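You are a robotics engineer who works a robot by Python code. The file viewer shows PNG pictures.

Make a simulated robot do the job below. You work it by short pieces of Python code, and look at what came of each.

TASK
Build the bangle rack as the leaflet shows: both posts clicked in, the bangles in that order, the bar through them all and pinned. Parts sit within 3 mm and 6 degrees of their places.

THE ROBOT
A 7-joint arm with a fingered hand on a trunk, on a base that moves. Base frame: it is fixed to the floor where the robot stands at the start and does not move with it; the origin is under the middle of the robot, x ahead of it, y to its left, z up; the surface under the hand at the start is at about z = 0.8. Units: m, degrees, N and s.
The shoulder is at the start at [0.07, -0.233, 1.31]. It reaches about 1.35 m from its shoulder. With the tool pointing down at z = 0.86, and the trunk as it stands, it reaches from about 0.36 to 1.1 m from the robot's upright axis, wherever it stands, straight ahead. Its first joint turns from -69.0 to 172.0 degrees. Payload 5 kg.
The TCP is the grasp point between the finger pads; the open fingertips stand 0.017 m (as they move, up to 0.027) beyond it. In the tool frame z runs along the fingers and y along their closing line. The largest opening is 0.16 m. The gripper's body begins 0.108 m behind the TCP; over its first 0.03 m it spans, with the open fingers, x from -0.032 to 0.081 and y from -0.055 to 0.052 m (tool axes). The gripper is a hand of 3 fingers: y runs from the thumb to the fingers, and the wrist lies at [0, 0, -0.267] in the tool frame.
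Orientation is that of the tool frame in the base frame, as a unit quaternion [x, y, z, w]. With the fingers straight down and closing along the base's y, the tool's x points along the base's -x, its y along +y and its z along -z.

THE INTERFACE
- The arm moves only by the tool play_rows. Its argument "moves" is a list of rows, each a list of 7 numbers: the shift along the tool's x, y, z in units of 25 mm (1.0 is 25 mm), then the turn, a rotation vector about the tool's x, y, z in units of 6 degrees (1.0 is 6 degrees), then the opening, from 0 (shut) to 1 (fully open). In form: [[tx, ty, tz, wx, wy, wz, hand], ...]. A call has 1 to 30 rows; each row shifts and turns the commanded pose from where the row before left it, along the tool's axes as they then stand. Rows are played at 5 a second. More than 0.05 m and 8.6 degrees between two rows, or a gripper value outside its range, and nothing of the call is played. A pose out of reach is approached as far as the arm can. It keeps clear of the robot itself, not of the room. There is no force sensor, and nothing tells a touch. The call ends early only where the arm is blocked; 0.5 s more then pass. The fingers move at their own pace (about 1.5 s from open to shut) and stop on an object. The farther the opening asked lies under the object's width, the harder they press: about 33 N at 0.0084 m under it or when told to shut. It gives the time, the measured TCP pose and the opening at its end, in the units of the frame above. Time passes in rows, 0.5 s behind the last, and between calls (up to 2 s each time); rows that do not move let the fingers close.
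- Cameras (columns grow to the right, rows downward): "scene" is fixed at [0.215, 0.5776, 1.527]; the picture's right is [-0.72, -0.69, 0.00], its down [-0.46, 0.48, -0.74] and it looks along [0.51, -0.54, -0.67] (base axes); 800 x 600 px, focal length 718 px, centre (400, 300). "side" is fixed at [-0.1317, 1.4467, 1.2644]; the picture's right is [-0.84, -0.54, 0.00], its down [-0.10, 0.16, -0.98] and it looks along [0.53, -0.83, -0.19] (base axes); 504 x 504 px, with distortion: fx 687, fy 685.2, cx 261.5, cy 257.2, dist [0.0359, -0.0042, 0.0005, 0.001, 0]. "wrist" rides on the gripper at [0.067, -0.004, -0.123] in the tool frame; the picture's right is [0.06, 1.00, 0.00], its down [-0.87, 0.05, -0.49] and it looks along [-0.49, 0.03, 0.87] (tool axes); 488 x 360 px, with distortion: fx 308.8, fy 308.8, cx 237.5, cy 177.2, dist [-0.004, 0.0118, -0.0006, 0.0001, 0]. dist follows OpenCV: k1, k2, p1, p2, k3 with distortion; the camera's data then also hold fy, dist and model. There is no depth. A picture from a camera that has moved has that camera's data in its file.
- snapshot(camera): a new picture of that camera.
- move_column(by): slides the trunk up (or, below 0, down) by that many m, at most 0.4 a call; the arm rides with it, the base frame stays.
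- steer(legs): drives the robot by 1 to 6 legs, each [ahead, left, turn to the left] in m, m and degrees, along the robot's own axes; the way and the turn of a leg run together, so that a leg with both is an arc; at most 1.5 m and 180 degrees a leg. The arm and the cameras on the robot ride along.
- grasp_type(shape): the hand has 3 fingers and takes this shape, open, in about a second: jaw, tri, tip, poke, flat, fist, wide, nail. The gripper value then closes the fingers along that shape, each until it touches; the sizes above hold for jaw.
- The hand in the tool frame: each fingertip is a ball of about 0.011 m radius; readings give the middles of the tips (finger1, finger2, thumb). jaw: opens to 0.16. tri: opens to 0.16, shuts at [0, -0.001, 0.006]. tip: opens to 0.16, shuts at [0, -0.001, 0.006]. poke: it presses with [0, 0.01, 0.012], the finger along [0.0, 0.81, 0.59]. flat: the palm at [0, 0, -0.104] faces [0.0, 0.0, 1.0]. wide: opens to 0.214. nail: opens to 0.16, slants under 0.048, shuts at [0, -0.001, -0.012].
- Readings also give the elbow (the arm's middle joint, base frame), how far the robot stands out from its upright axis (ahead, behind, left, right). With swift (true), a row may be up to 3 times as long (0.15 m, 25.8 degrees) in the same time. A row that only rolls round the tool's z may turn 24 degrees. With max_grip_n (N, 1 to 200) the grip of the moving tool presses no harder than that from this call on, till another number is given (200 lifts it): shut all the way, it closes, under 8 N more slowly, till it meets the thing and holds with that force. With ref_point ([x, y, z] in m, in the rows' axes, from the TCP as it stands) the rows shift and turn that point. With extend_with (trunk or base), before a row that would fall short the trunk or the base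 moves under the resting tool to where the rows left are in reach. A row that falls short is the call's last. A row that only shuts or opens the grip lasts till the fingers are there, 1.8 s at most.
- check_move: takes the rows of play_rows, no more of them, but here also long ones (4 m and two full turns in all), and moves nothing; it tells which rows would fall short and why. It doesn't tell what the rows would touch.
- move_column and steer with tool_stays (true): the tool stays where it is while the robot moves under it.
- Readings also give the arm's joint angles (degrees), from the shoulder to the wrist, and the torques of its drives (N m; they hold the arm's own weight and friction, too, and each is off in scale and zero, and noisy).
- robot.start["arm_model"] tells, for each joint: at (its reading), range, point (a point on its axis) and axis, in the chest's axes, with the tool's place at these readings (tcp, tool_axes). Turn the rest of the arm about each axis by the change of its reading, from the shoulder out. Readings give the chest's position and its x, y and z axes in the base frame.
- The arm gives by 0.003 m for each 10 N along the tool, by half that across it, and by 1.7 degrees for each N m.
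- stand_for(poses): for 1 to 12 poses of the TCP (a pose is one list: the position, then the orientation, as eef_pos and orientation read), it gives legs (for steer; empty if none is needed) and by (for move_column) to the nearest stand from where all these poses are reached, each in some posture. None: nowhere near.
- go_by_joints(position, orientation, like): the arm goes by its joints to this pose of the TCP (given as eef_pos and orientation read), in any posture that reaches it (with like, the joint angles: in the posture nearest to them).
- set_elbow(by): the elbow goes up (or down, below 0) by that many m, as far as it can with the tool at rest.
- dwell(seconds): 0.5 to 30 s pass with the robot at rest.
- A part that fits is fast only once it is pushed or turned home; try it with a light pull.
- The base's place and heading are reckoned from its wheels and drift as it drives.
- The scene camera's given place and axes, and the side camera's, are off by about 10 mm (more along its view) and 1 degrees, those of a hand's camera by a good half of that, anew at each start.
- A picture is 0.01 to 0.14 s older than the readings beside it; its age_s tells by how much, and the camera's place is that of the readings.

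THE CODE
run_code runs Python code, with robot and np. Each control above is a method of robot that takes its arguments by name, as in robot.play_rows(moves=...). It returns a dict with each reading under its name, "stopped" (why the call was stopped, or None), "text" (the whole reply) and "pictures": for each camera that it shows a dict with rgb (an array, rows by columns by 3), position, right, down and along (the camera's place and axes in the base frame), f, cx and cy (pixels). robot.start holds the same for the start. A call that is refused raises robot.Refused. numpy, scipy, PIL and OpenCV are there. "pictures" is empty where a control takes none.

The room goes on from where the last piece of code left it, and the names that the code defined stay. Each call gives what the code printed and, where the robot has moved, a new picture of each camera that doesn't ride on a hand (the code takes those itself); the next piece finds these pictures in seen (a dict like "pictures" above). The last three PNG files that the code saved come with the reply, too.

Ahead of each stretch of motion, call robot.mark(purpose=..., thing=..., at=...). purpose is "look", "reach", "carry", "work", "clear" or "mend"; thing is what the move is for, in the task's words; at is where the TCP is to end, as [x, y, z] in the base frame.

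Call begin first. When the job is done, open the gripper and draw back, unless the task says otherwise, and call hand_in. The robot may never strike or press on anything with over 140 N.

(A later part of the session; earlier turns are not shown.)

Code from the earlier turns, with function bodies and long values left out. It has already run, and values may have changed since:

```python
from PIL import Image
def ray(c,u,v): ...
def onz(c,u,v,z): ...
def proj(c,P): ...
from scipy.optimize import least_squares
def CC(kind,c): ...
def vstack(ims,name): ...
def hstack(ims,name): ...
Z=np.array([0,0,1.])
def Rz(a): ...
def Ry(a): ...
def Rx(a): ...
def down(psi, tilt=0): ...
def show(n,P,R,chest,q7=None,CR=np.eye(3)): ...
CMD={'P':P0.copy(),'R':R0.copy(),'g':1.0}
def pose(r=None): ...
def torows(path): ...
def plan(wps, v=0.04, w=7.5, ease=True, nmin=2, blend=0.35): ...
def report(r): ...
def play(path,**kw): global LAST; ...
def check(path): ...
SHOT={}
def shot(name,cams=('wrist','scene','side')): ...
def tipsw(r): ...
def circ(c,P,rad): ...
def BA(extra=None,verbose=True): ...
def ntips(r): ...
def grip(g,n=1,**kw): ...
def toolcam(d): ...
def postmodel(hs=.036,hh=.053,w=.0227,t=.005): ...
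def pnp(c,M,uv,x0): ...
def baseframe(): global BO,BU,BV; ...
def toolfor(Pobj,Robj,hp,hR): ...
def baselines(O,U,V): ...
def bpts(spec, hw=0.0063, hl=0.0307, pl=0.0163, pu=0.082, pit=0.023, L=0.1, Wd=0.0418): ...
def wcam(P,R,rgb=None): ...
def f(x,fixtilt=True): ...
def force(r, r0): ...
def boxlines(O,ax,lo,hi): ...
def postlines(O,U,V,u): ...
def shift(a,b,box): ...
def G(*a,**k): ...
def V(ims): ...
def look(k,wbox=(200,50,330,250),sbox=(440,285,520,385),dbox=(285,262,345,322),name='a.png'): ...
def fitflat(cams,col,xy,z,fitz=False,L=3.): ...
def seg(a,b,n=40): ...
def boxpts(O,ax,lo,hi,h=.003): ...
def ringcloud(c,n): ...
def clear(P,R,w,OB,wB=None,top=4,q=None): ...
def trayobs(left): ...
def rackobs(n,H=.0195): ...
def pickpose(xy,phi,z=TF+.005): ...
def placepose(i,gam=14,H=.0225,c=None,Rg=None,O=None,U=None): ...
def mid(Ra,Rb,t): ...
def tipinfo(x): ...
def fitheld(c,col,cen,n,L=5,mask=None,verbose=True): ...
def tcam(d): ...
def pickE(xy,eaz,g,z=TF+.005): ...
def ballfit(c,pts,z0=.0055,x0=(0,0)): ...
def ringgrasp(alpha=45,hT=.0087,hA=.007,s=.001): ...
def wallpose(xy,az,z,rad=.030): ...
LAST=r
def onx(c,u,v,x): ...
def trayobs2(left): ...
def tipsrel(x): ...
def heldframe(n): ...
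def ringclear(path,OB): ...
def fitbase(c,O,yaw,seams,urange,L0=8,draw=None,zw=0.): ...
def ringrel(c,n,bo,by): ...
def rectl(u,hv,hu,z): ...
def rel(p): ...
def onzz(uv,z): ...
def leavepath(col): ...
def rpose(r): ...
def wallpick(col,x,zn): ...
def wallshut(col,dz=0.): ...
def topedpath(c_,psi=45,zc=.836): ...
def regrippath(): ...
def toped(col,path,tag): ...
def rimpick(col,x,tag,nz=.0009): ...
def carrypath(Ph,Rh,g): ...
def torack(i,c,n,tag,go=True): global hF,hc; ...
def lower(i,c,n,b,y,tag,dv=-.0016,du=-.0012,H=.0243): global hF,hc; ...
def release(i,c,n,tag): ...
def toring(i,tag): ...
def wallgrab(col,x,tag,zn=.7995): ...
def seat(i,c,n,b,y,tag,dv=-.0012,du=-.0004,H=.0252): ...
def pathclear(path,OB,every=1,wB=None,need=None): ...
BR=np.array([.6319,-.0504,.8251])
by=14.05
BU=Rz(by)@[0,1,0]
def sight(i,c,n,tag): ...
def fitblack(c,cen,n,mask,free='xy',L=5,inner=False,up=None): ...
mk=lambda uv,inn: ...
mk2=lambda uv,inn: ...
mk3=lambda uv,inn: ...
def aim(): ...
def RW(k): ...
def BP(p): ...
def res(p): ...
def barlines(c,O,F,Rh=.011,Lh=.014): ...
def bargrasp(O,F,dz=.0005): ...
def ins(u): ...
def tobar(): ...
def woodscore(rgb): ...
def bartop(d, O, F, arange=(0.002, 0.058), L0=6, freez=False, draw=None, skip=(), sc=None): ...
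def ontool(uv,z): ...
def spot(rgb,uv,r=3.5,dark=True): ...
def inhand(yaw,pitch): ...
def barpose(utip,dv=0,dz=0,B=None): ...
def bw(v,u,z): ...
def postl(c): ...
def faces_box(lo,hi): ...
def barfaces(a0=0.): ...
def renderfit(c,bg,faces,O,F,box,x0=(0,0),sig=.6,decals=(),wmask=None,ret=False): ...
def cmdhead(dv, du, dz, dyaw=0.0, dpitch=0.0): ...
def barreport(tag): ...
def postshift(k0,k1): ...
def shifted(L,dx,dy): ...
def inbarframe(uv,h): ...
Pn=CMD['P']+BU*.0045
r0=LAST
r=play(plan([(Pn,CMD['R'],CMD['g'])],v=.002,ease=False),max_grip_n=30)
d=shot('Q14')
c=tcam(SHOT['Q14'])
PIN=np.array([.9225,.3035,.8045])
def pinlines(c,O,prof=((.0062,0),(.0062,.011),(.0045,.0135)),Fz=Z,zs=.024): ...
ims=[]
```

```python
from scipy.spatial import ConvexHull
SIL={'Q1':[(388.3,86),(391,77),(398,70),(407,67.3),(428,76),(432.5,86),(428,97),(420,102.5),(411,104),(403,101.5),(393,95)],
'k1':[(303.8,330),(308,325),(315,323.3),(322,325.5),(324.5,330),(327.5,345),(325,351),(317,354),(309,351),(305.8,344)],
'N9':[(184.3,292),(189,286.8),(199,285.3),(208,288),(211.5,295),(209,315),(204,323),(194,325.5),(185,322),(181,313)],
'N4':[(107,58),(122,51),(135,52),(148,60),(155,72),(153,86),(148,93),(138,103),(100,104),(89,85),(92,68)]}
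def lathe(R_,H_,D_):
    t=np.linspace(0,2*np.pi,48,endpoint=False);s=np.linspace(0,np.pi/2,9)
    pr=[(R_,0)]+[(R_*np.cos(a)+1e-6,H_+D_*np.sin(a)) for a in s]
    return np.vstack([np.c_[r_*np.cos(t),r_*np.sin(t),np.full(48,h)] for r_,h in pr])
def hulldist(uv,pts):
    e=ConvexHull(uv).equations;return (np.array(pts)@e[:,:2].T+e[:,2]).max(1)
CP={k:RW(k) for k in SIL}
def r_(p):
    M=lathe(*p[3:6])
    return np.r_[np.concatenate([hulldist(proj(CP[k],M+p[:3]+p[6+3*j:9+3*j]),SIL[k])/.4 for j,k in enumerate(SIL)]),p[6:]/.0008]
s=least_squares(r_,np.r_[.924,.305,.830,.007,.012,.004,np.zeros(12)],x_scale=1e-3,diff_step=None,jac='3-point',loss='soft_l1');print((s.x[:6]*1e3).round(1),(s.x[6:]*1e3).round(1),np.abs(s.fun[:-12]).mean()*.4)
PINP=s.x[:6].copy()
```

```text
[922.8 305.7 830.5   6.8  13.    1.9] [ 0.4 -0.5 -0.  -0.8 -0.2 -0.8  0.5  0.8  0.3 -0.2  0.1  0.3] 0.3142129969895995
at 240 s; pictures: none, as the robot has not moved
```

```python
Rp=down(-50);pinc=np.array([-.0078,.0002,.0057])    # where the pinch lies in the tool frame
PIN=PINP[:3].copy();HG=.009
Pg=PIN+Z*HG-Rp@pinc;ERP=np.array([-.002,.0045,.001]);WP=.022/.16
P0,R0=CMD['P'].copy(),CMD['R'].copy();Ph=Pg-ERP+Z*.03
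path=plan([(P0-BU*.012+Z*.01,R0,.008/.16),(P0-BU*.012+Z*.075,R0,.012/.16),(np.array([.72,.13,.95]),mid(R0,Rp,.6),WP),(Ph+[-.03,-.01,.05],Rp,WP),(Ph+Z*.02,Rp,WP),(Ph,Rp,WP)],v=.04)
path=[(P0-BU*.005,R0,CMD['g'])]+[(p-BU*.002*(j<2),R,g) for j,(p,R,g) in enumerate(path)]
BO=BR-[-.004,.005,0];OB={**rackobs(6,.022),**trayobs2([])};OB.pop('bar');pathclear(path,OB);check(path)
robot.mark(purpose='reach',thing='pin',at=(Pg-ERP).tolist())
r=play(path,max_grip_n=30)
d=shot('S1');postshift('Q7','S1');W_=RW('S1');uv=proj(W_,lathe(*PINP[3:6])+PIN);hl=uv[ConvexHull(uv).vertices]
hstack([G(d['wrist']['rgb'],(170,60,350,240),5,gain=1.8,step=10,lines=[np.vstack([hl,hl[:1]])]),G(d['scene']['rgb'],(440,230,560,385),5.8,gain=1.8,step=10)],'q2.png')
```

```text
[(16.5, 'postN', '1dip', 0), (19.4, 'pin', 'Tnail', 20), (26.1, 'base', '1nail', 0), (40.6, 'r5', '1dip', 0), (43.9, 'r4', 'Tnail', 6), (44.5, 'hold', 'Tnail', 20)]
21 every row is in reach
fingertips at the last pose, as now bent (base frame): [[0.917, 0.331, 0.87], [0.936, 0.308, 0.87], [0.905, 0.302, 0.871]]
t 244.9 stopped None pos [0.9173 0.3115 0.8767] err mm [-2.3  4.5  2.5] rot err [ 0.06 -0.15 -0.05] w 0.0216
  q [99.4, 1.7, -116.4, 74.3, -66.9, 15.6, 123.6] tq [63.79, 5.58, 19.59, -7.21, -0.38, 0.25, 0.09] tips [[0.0154, 0.0211, 0.0061], [-0.015, 0.0202, 0.0063], [-0.0003, -0.0231, 0.0051]] elbow [0.6956, -0.0345, 1.3854] chest [0.0767, 0.1835, 1.3095]
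post N, post P moved px [array([-0.02, -0.15]), array([-0.07,  0.08])]
at 245 s; pictures: scene, side, q2.png
```

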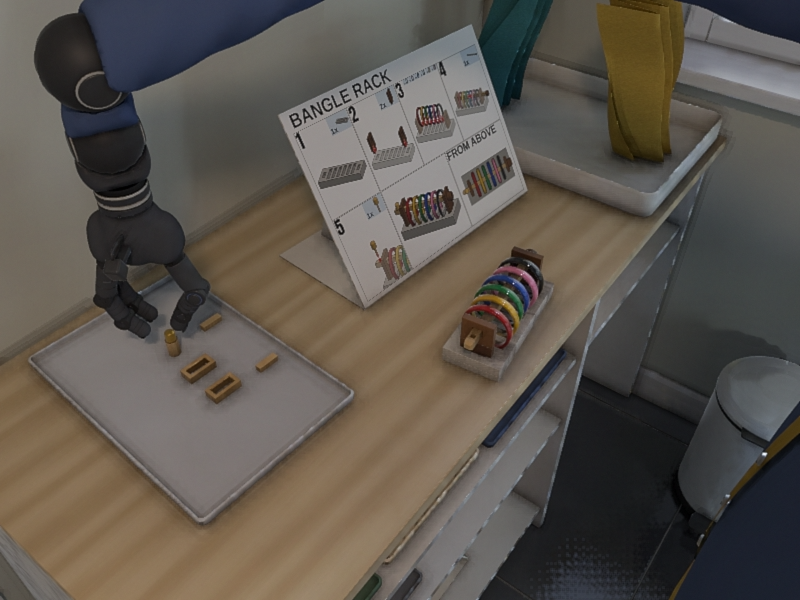

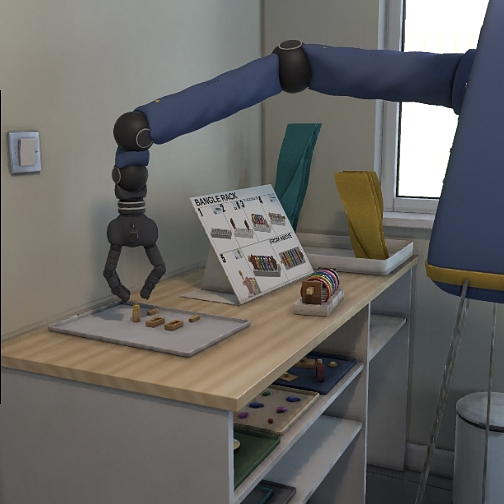

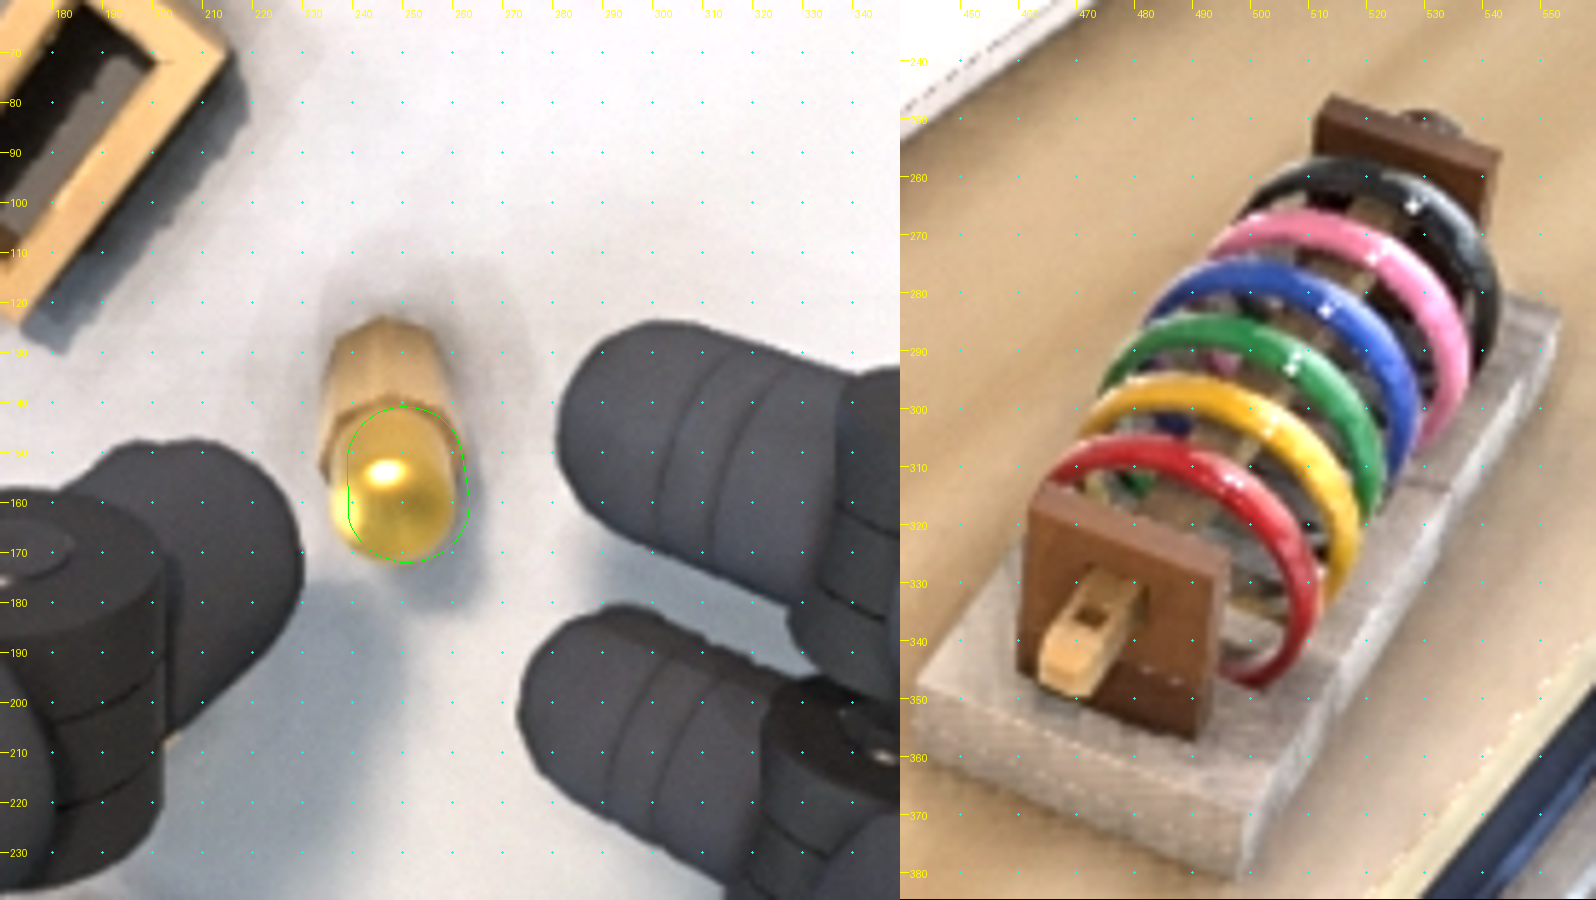

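```python
def fitpin(d,pts,c0,ax=(0,0,-1),zfix=True):
    c=tcam(d);ax=np.array(ax,float);Fp=np.stack([np.cross([0,-1,0],ax),[0,-1,0],ax],1);M=lathe(.007,.013,.002)@Fp.T
    s=least_squares(lambda p:np.r_[hulldist(proj(c,M+p),pts),(p[2]-c0[2])*(1e4 if zfix else 100)],c0,x_scale=1e-3,jac='3-point');print('pin head bottom in tool',(s.x*1e3).round(1),np.abs(s.fun).mean().round(2));return s.x
P,R=rpose(LAST);c0=(PIN-P)@R
cp=fitpin(SHOT['S1'],[(236,150),(240,143),(248,140.5),(256,143.5),(259.7,151),(260.3,161),(257,168.5),(248,172),(239,168.5),(235.3,160)],c0)
Pc=CMD['P']+Rp@(cp-[0,0,HG]-pinc)
print((Pc-CMD['P'])@Rp*1e3)
robot.mark(purpose='reach',thing='pin',at=Pc.tolist())
r=play(plan([(Pc+Z*.015,Rp,WP),(Pc,Rp,WP)],v=.009),max_grip_n=30)
d=shot('S2')
hstack([G(d['wrist']['rgb'],(200,120,320,240),8,gain=2.2,step=10),G(d['side']['rgb'],(110,275,165,330),16,gain=1.8,step=0)],'q2.png')
```

```text
pin head bottom in tool [-7.9 -1.4 46.2] 0.12
[-0.1107 -1.6222 31.4614]
t 246.5 stopped None pos [0.9159 0.3111 0.8439] err mm [-2.5  5.2  1.1] rot err [ 0.11 -0.3  -0.05] w 0.0216
  q [97.2, 1.6, -116.9, 73.6, -65.8, 13.7, 123.4] tq [62.94, 3.59, 19.75, -5.89, -0.44, 0.04, 0.17] tips [[0.0154, 0.0211, 0.0061], [-0.015, 0.0202, 0.0063], [-0.0003, -0.0231, 0.0051]] elbow [0.7015, -0.032, 1.3678] chest [0.0767, 0.1836, 1.3094]
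at 246 s; pictures: scene, side, q2.png
```

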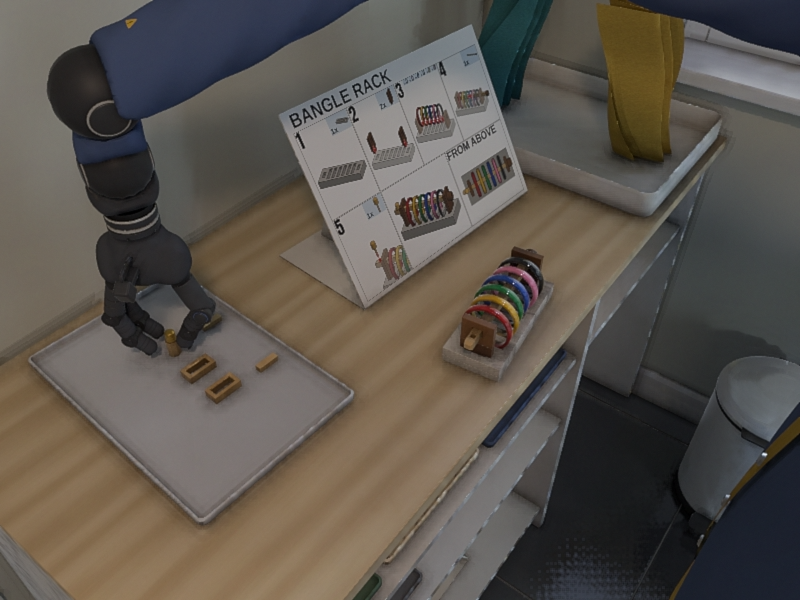

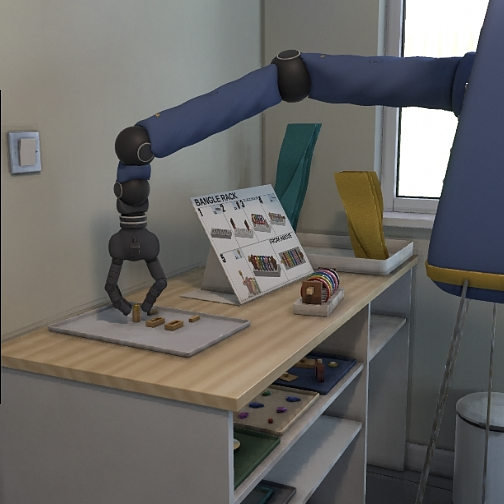

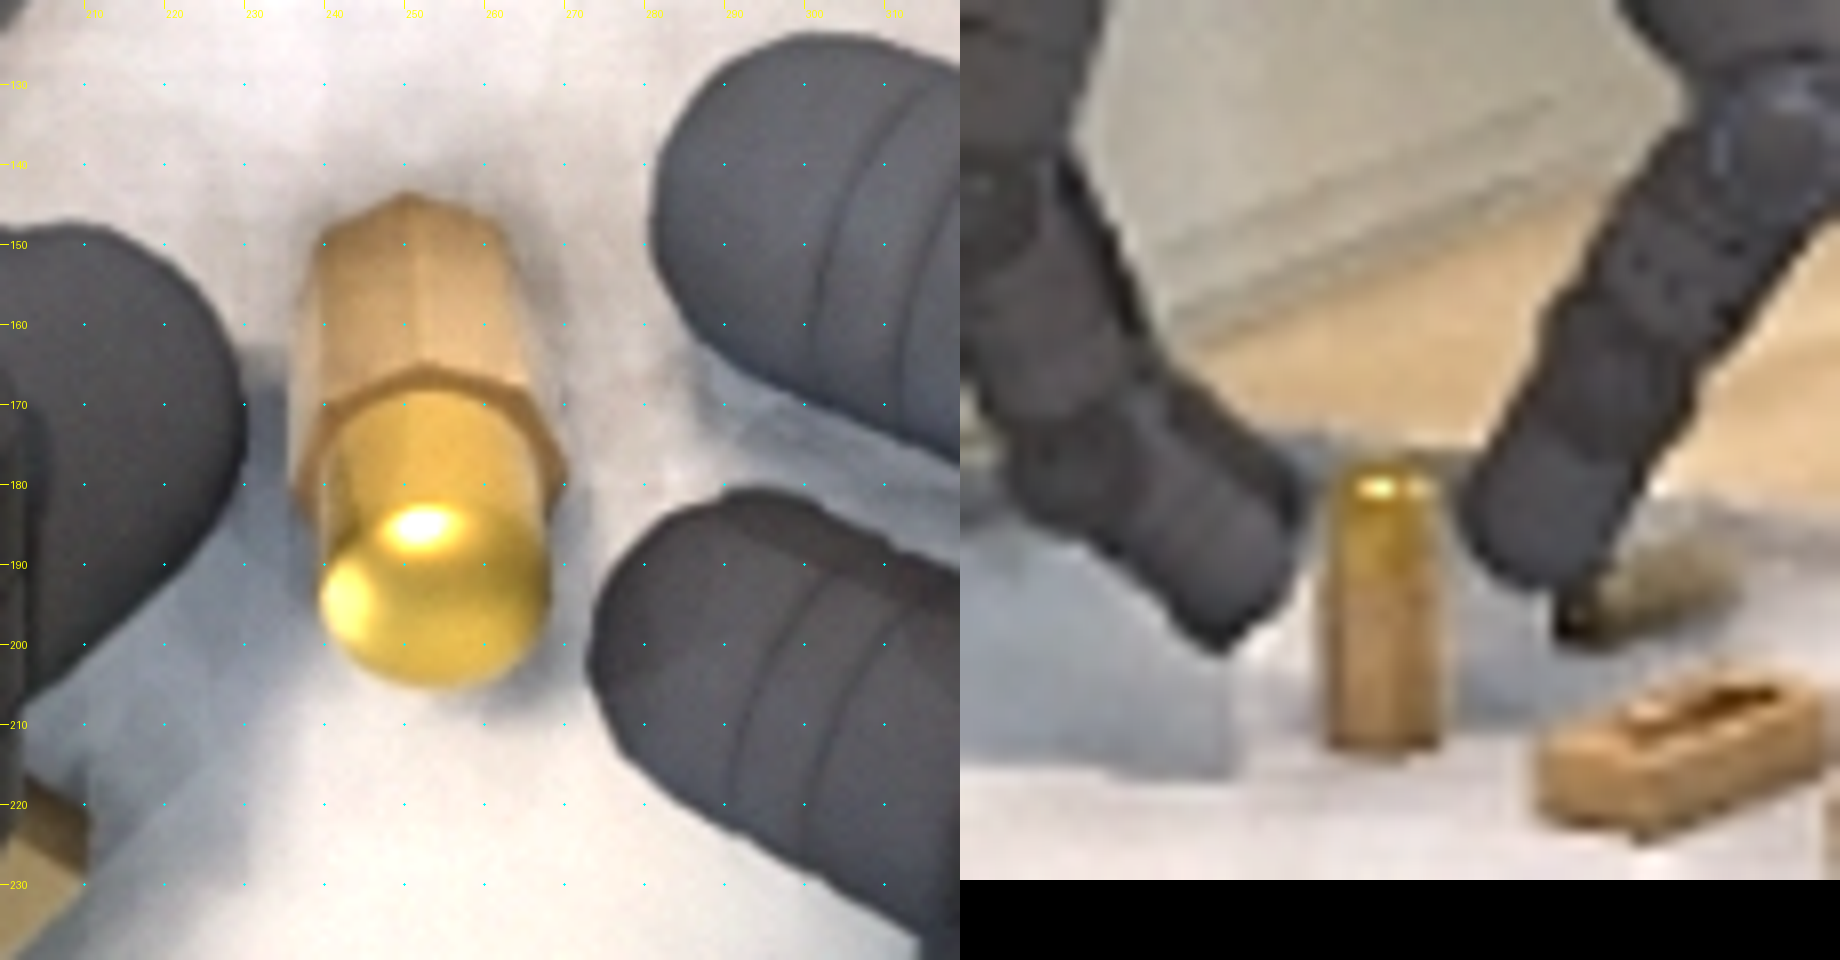

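```python
pts=[(239.8,180),(243,171.8),(253,168),(263,171.8),(267.3,181),(268.3,193),(264,202),(254,205.3),(244,202.5),(239.3,194)]
cp=fitpin(SHOT['S2'],pts,np.array([-.0078,0,.0140]));cp2=fitpin(SHOT['S2'],pts,cp,zfix=False)
c=tcam(SHOT['S2'])
def ballsil(cen,r_,pts):
    v=np.array([ray(c,*p)[1] for p in pts]);w=cen-c['position'];return np.linalg.norm(np.cross(v,w),axis=1)-r_
for nm,r_,z,pts_,c0 in(('thumb',.0117,.0053,[(215,149.7),(223,156),(228,164),(230.3,173),(228,182),(223,189)],[0,-.023]),('finger2',.0103,.0061,[(290,181.3),(281,185.5),(275,193),(273,202),(275.5,211),(281,217.5)],[-.015,.02]),('finger1',.0103,.0061,[(300,123.7),(290,127.5),(283,136),(281,147),(283.5,157),(289,164)],[.015,.021])):
    s=least_squares(lambda p:ballsil(np.r_[p,z],r_,pts_)*1e3,c0,x_scale=1e-3,jac='3-point');print(nm,(s.x*1e3).round(1),np.abs(s.fun).mean().round(2))
print('pin at pinch height in picture',proj(c,cp-[0,0,.008]))
```

```text
pin head bottom in tool [-8.9  0.6 14. ] 0.33
pin head bottom in tool [-10.3   0.8  16.3] 0.21
thumb [ -1.3 -23.1] 0.13
finger2 [-15.7  21.4] 0.04
finger1 [14.5 21.4] 0.1
pin at pinch height in picture [[253.5899 187.9503]]
at 246 s; pictures: none, as the robot has not moved
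```

```python
P1=CMD['P']+Rp@[0,.0005,0]
r=play([(P1,Rp,.016/.16),(P1,Rp,0.)],max_grip_n=7)
d=shot('S3');assert r['gripper_width']>.002
robot.mark(purpose='carry',thing='pin',at=(P1+Z*.04).tolist())
r=play([(P1+Z*h,Rp,0.) for h in(.003,.009,.017,.025,.034,.042)],max_grip_n=7)
d=shot('S4')
hstack([G(SHOT[k]['wrist']['rgb'],(205,125,305,225),5.5,gain=2.2,step=10) for k in('S3','S4')]+[G(d['side']['rgb'],(115,268,160,328),14,gain=1.8,step=5)],'q2.png')
```

```text
t 248.0 stopped None pos [0.916  0.3109 0.844 ] err mm [-2.8  4.7  1.2] rot err [ 0.11 -0.3  -0.05] w 0.005
  q [97.2, 1.6, -116.9, 73.6, -65.8, 13.7, 123.4] tq [62.85, 3.6, 17.74, -5.99, -0.38, 0.13, -0.12] tips [[0.0147, 0.0081, 0.006], [-0.0146, 0.0145, 0.0063], [-0.0002, -0.0147, 0.0053]] elbow [0.6996, -0.0341, 1.3655] chest [0.0767, 0.1837, 1.3094]
t 249.7 stopped None pos [0.9159 0.3128 0.8867] err mm [-2.9  6.6  1.9] rot err [ 0.21 -0.35 -0.05] w 0.0042
  q [99.9, 2.0, -115.7, 74.9, -67.6, 15.5, 123.8] tq [62.55, 4.74, 18.22, -6.79, -0.64, 0.37, -0.08] tips [[0.015, 0.0055, 0.0039], [-0.0148, 0.015, 0.0073], [-0.0001, -0.0128, 0.004]] elbow [0.6941, -0.0358, 1.3923] chest [0.0765, 0.1837, 1.3094]
at 250 s; pictures: scene, side, q2.png
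```

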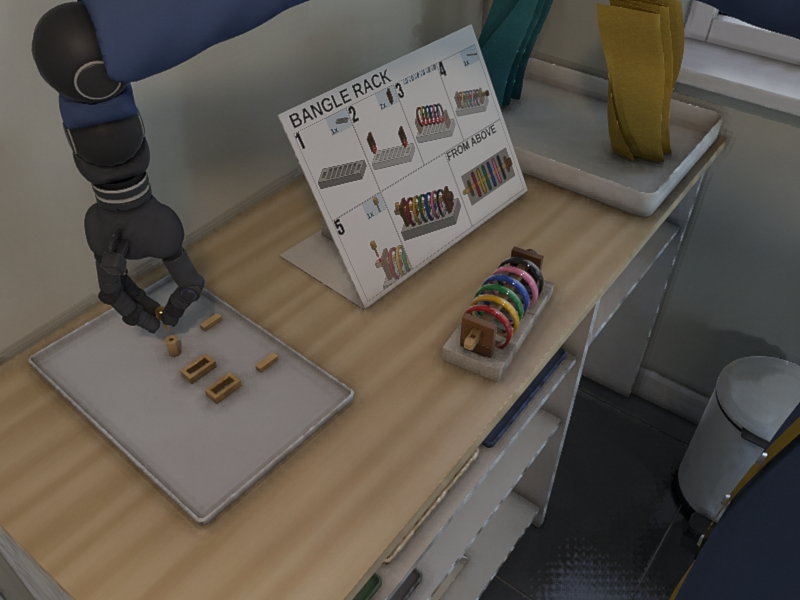

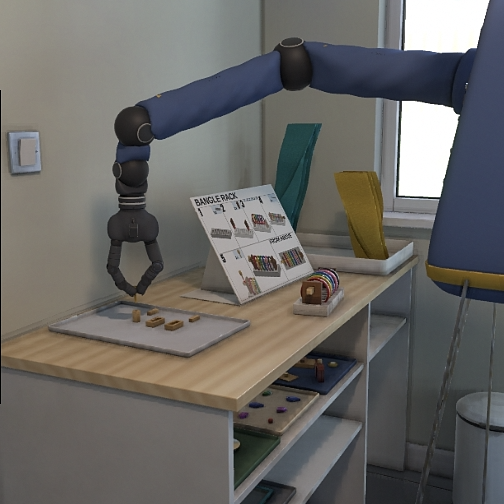

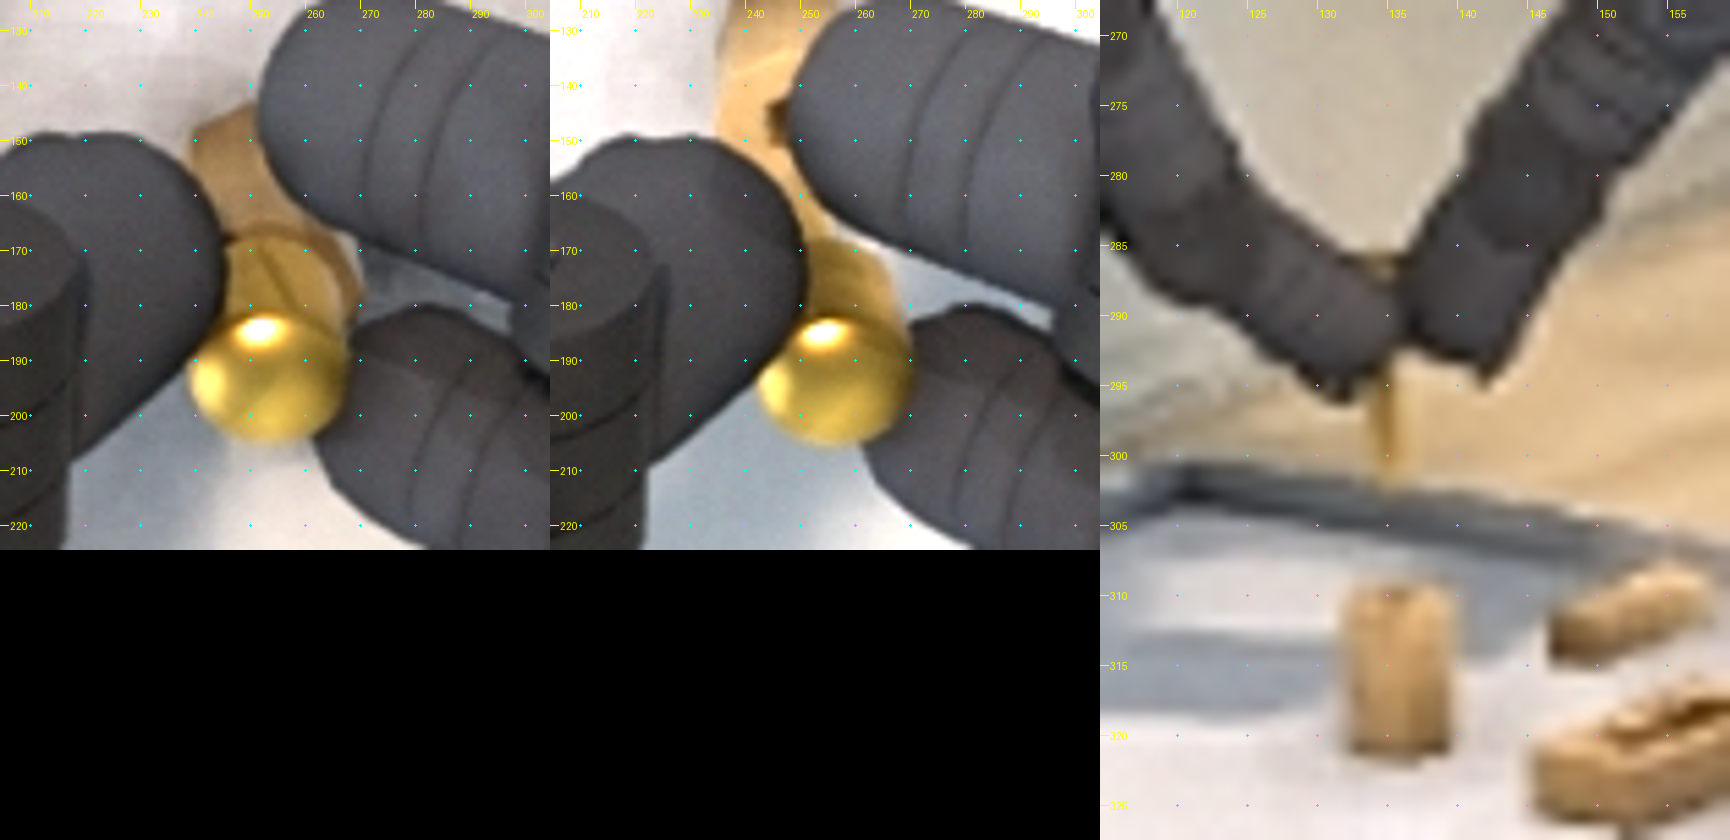

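```python
d=SHOT['S4'];Sc=CC('scene',d['scene']);Sd=CC('side',d['side'])
hstack([G(d['scene']['rgb'],(148,300,192,362),15,gain=2.2,step=5),G(d['side']['rgb'],(122,282,150,326),21,gain=1.7,step=5),G(d['wrist']['rgb'],(225,110,280,215),8.8,gain=1.8,step=10)],'q2.png')
```

```text
at 250 s; pictures: q2.png
```

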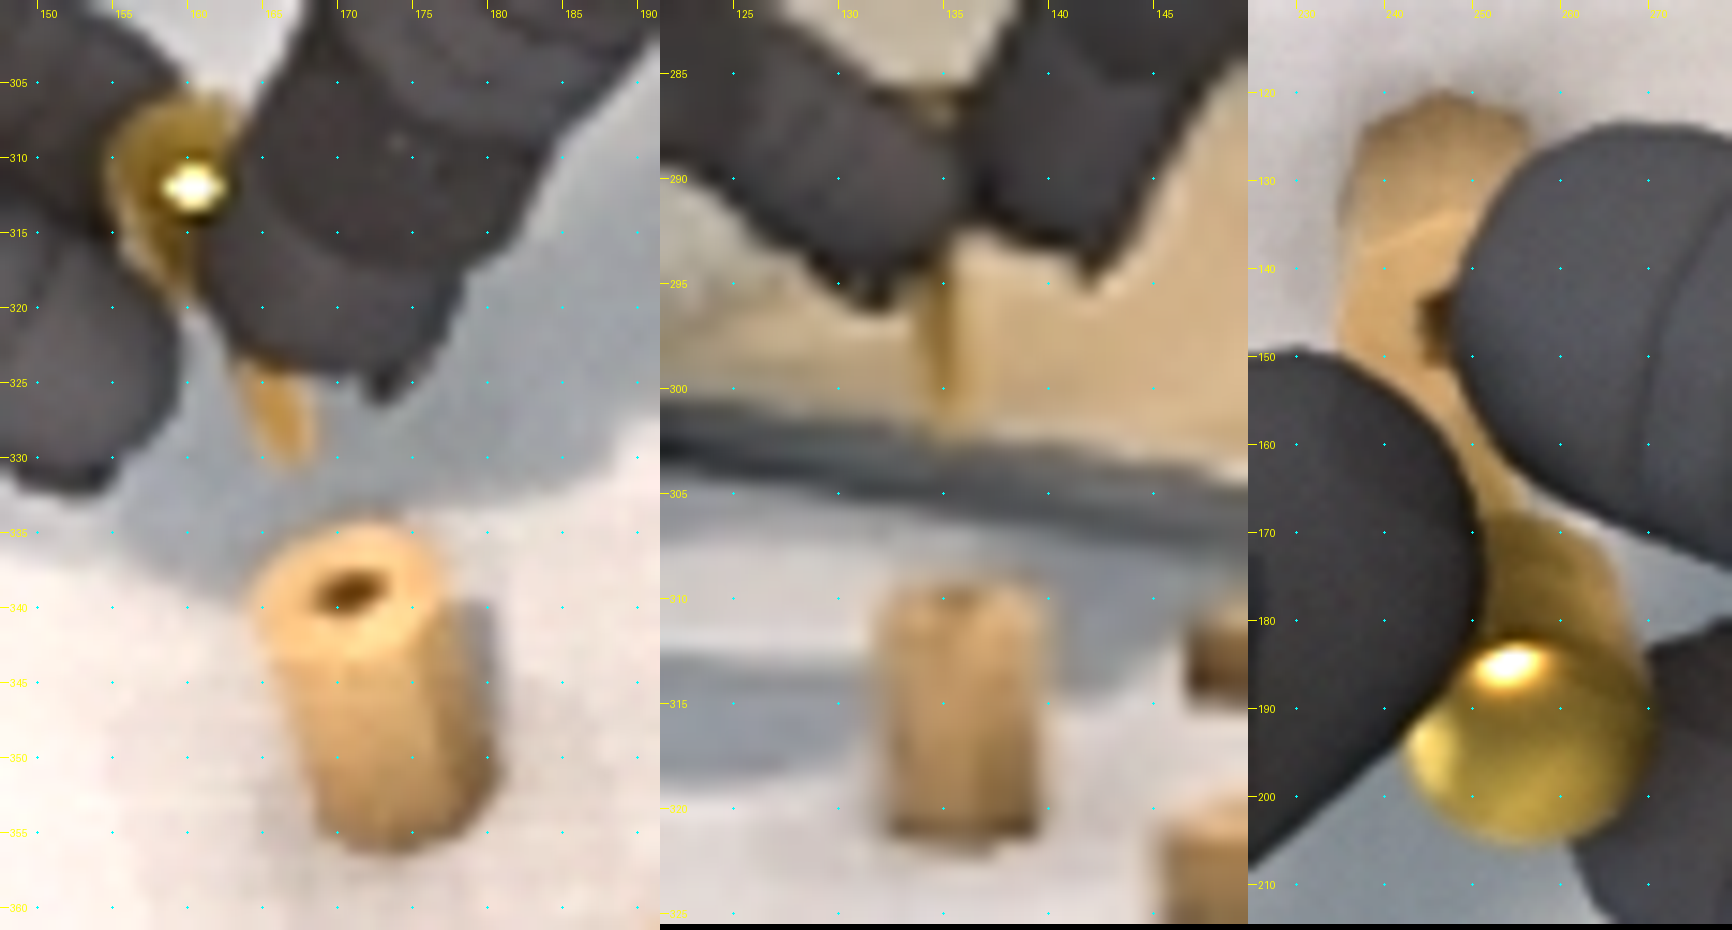

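```python
h0=spot(d['scene']['rgb'],(170.9,339.1),r=3.2);print(h0)
def dproj(c,p,q): return (proj(c,q)-proj(c,p))[0]
s=least_squares(lambda y:np.r_[dproj(Sc,PIN,PIN+y)-(np.array([166.8,328.8])-h0),dproj(Sd,PIN,PIN+y)-[-.2,301.7-310.2]],[0,0,.02],x_scale=1e-3);print('tip ball centre from hole, tool axes',(s.x@Rp*1e3).round(1),s.fun.round(2))
c=tcam(d)
print('hole in tool',(onz(c,248.3,146.3,.0565)*1e3).round(1))
cp4=fitpin(d,[(257,168),(264,172),(267,180),(270.7,192),(267,200.5),(257,205.4),(248,203.3),(242.3,195)],np.array([-.0089,.001,.014]))
print('tip expected in picture',proj(c,cp4+[0,0,.0215]),proj(c,cp4+[.0023,0,.0225]))
G(c['rgb'],(238,140,270,185),22,gain=1.9,step=5).save('q2.png')
```

```text
[170.8014 339.0485]
tip ball centre from hole, tool axes [  1.7   0.  -21. ] [ 0.14  0.09 -0.25 -0.16]
hole in tool [-9.2 -0.6 56.5]
pin head bottom in tool [-8.8  1.3 14. ] 0.65
tip expected in picture [[252.606  160.7042]] [[252.8593 156.3014]]
at 250 s; pictures: q2.png
```

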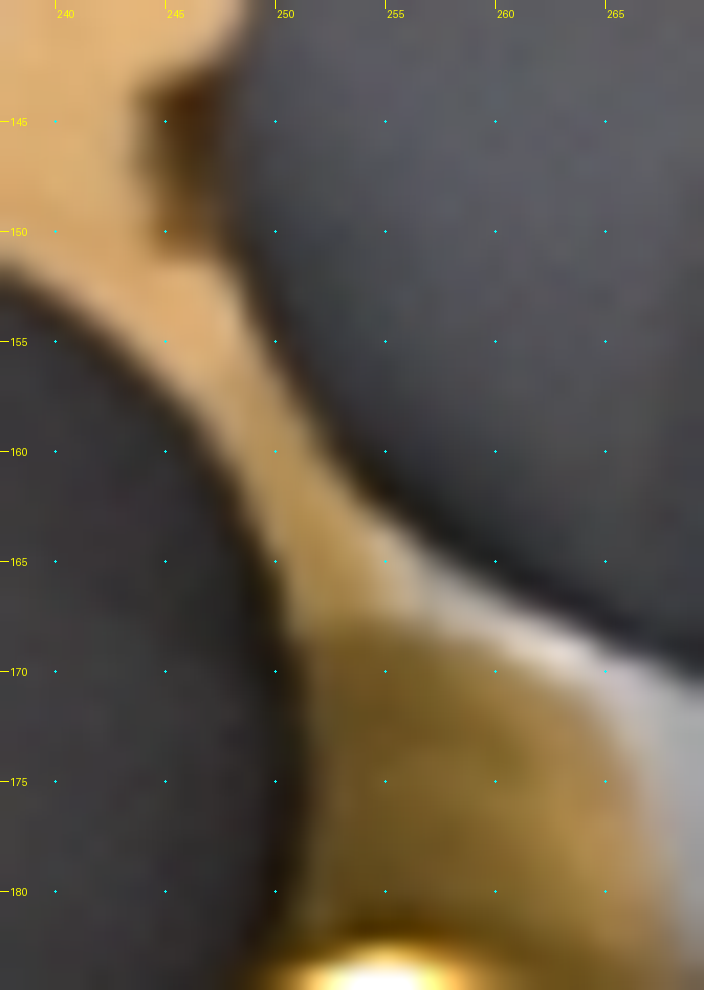

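```python
TIP=np.array([-.0085,.0006,.038])
Sc=CC('scene',SHOT['S1']['scene']);sp=spot(SHOT['S1']['scene']['rgb'],(472,335.6),r=3);print(sp)
s=least_squares(lambda y:proj(Sc,bw(y[0],.0985,y[1]))[0]+[1.3,-.95]-sp,[0,.042],x_scale=1e-3);print('hole v,z',s.x*1e3)
HOLEW=bw(s.x[0],.0985,.0418)
P0=CMD['P'].copy();ERH=np.array([-.003,.0045,0.])
Pa=HOLEW-Rp@TIP-ERH+Z*.092
path=plan([(P0+[-.03,-.015,.06],Rp,0.),(np.array([.74,.17,.995]),Rp,0.),(Pa,Rp,0.)],v=.036)
pathclear(path,OB);check(path)
robot.mark(purpose='carry',thing='pin',at=(Pa-Z*.107).tolist())
r=play(path,max_grip_n=7)
d=shot('S5');W_=RW('S5')
hstack([G(d['wrist']['rgb'],(150,50,360,260),4.6,gain=1.7,step=10,pts=proj(W_,HOLEW)),G(d['side']['rgb'],(285,215,345,320),9.2,gain=1.7,step=5)],'q2.png')
```

```text
[472.4434 335.6322]
hole v,z [ 0.4173 40.0405]
[(36.3, 'pin', '2nail', 0), (65.0, 'hold', 'Tnail', 0), (99.5, 'postP', '2nail', 14), (101.8, 'r0', '2nail', 14), (111.3, 'r1', '2nail', 14), (117.8, 'rim', 'Tnail', 0)]
15 every row is in reach
fingertips at the last pose, as now bent (base frame): [[0.597, 0.067, 0.993], [0.623, 0.05, 0.99], [0.592, 0.043, 0.993]]
t 253.0 stopped None pos [0.6013 0.0511 0.9967] err mm [-4.2  4.2 -0.2] rot err [ 0.21 -0.35 -0.05] w 0.0042
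  q [115.6, 35.6, -114.0, 136.1, -69.4, 7.9, 147.5] tq [44.05, -4.3, 18.92, -4.77, -0.6, -0.1, 0.06] tips [[0.015, 0.0055, 0.0039], [-0.0148, 0.015, 0.0073], [-0.0001, -0.0128, 0.004]] elbow [0.5759, -0.3497, 1.5023] chest [0.0739, 0.18, 1.3089]
at 253 s; pictures: scene, side, q2.png
```

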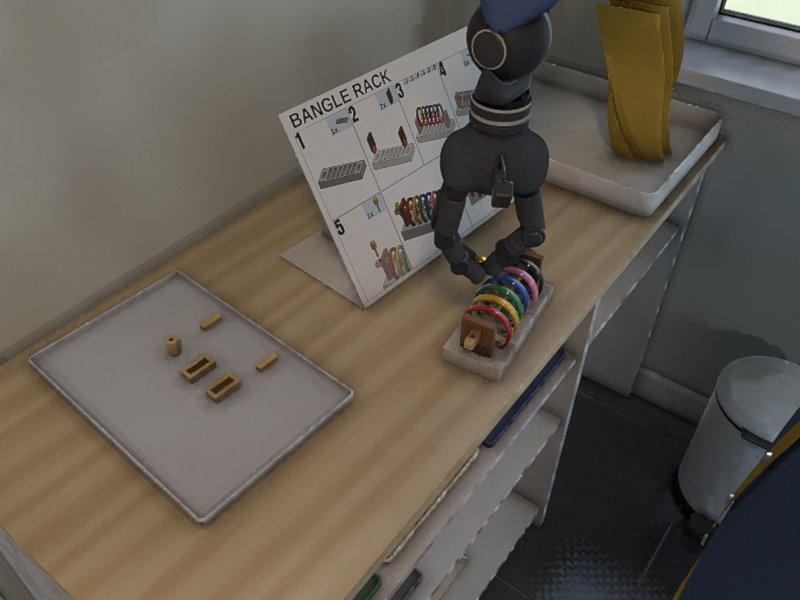

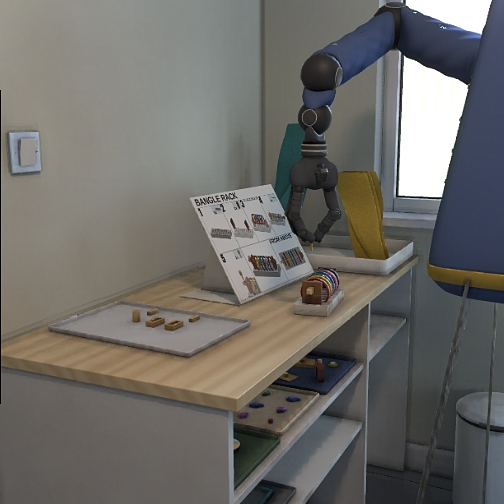

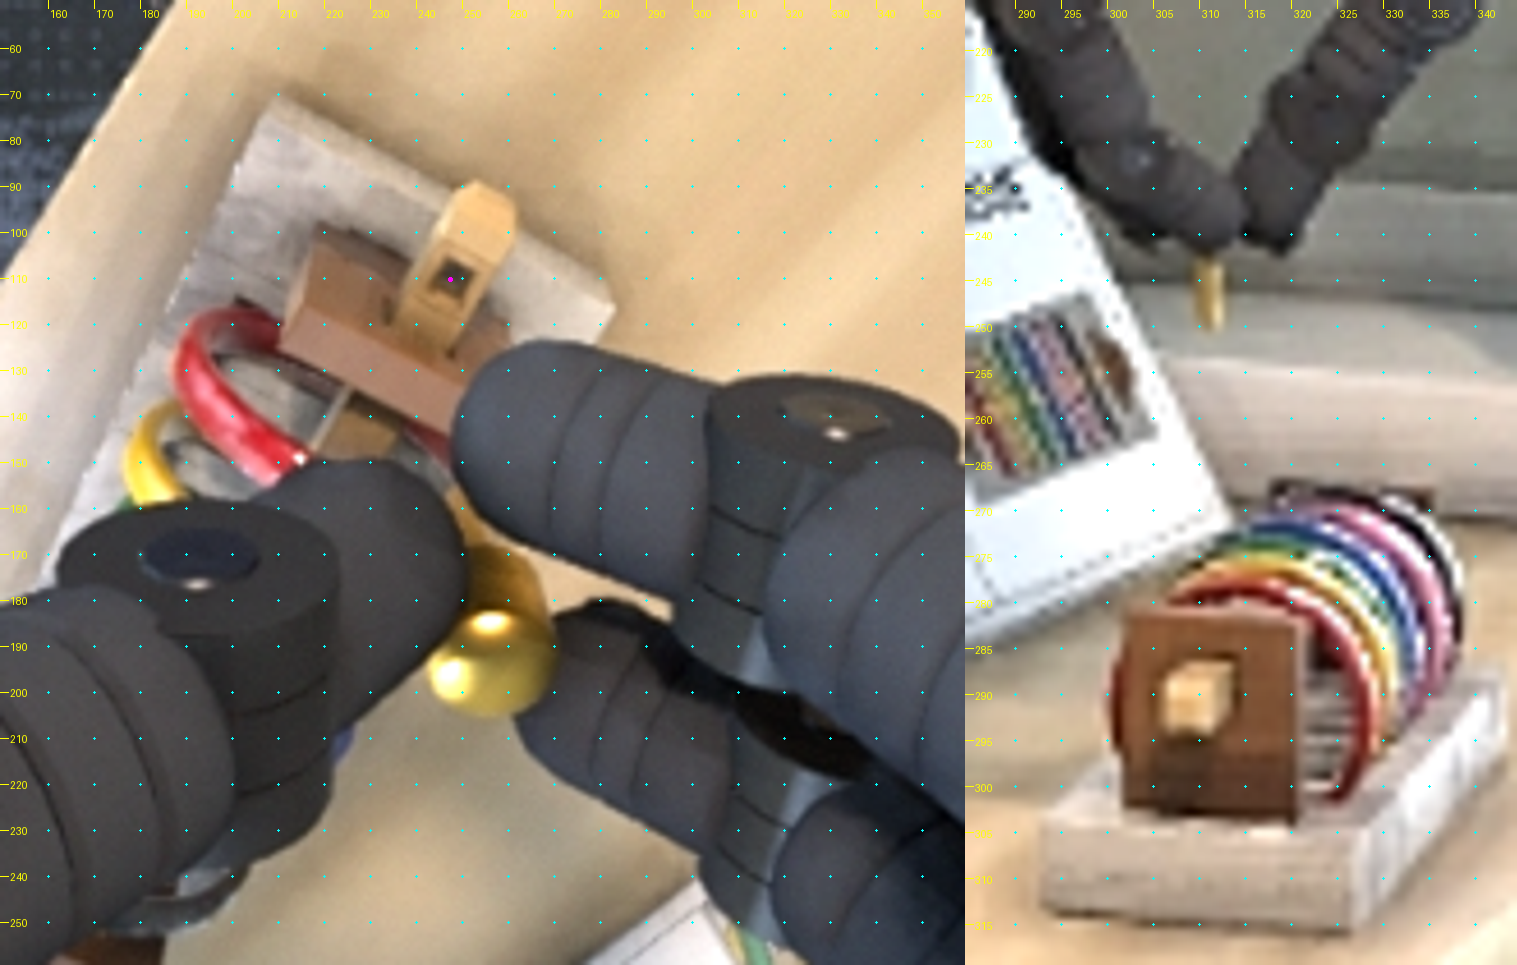

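```python
HOLEW=bw(0,.0985,.041);h=onz(W_,*spot(d['wrist']['rgb'],(247.2,109.8),r=5),HOLEW[2]);print('hole (v,u,z)',((h-BR)@Rz(by)*1e3).round(1));HOLEW=h
def rackfeat(): return np.array([bw(-.0227,.087,.053),bw(-.0227,.077,.053),bw(-.0419,.1,0),bw(.0419,.1,0),bw(-.0227,.087,0)])
P,R=rpose(LAST);tip=P+R@TIP;print('tip-hole (v,u,z)',((tip-HOLEW)@Rz(by)*1e3).round(1))
G(d['wrist']['rgb'],(195,60,295,150),10,gain=1.7,step=10,pts=proj(W_,rackfeat())).save('q1.png')
Pn=CMD['P']+(HOLEW+Z*.005-tip)
r=play(plan([(Pn+Z*.025,Rp,0.),(Pn,Rp,0.)],v=.016),max_grip_n=7)
d=shot('S6');W_=RW('S6');P,R=rpose(LAST);tip=P+R@TIP;print('tip-hole (v,u,z)',((tip-HOLEW)@Rz(by)*1e3).round(1))
hstack([G(d['wrist']['rgb'],(160,70,340,230),5,gain=2,step=10,pts=proj(W_,np.vstack([HOLEW,rackfeat()]))),G(d['side']['rgb'],(298,272,324,300),22,gain=2,step=5),G(d['scene']['rgb'],(460,315,486,352),16,gain=2.2,step=5)],'q2.png')
```

```text
hole (v,u,z) [ 1.  98.7 41. ]
tip-hole (v,u,z) [-1.5 -0.1 92.6]
t 254.9 stopped None pos [0.604  0.0523 0.9087] err mm [-2.9  5.  -0.6] rot err [ 0.    0.   -0.05] w 0.0032
  q [107.9, 33.8, -118.5, 133.6, -66.8, -1.7, 145.8] tq [45.82, -0.14, 17.73, -2.07, -0.54, 0.24, -0.11] tips [[0.015, 0.0055, 0.0039], [-0.0145, 0.0137, 0.0062], [-0.0003, -0.014, 0.0047]] elbow [0.6072, -0.3318, 1.4407] chest [0.0744, 0.1804, 1.309]
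tip-hole (v,u,z) [1.2 0.3 4.6]
at 255 s; pictures: scene, side, q1.png, q2.png
```

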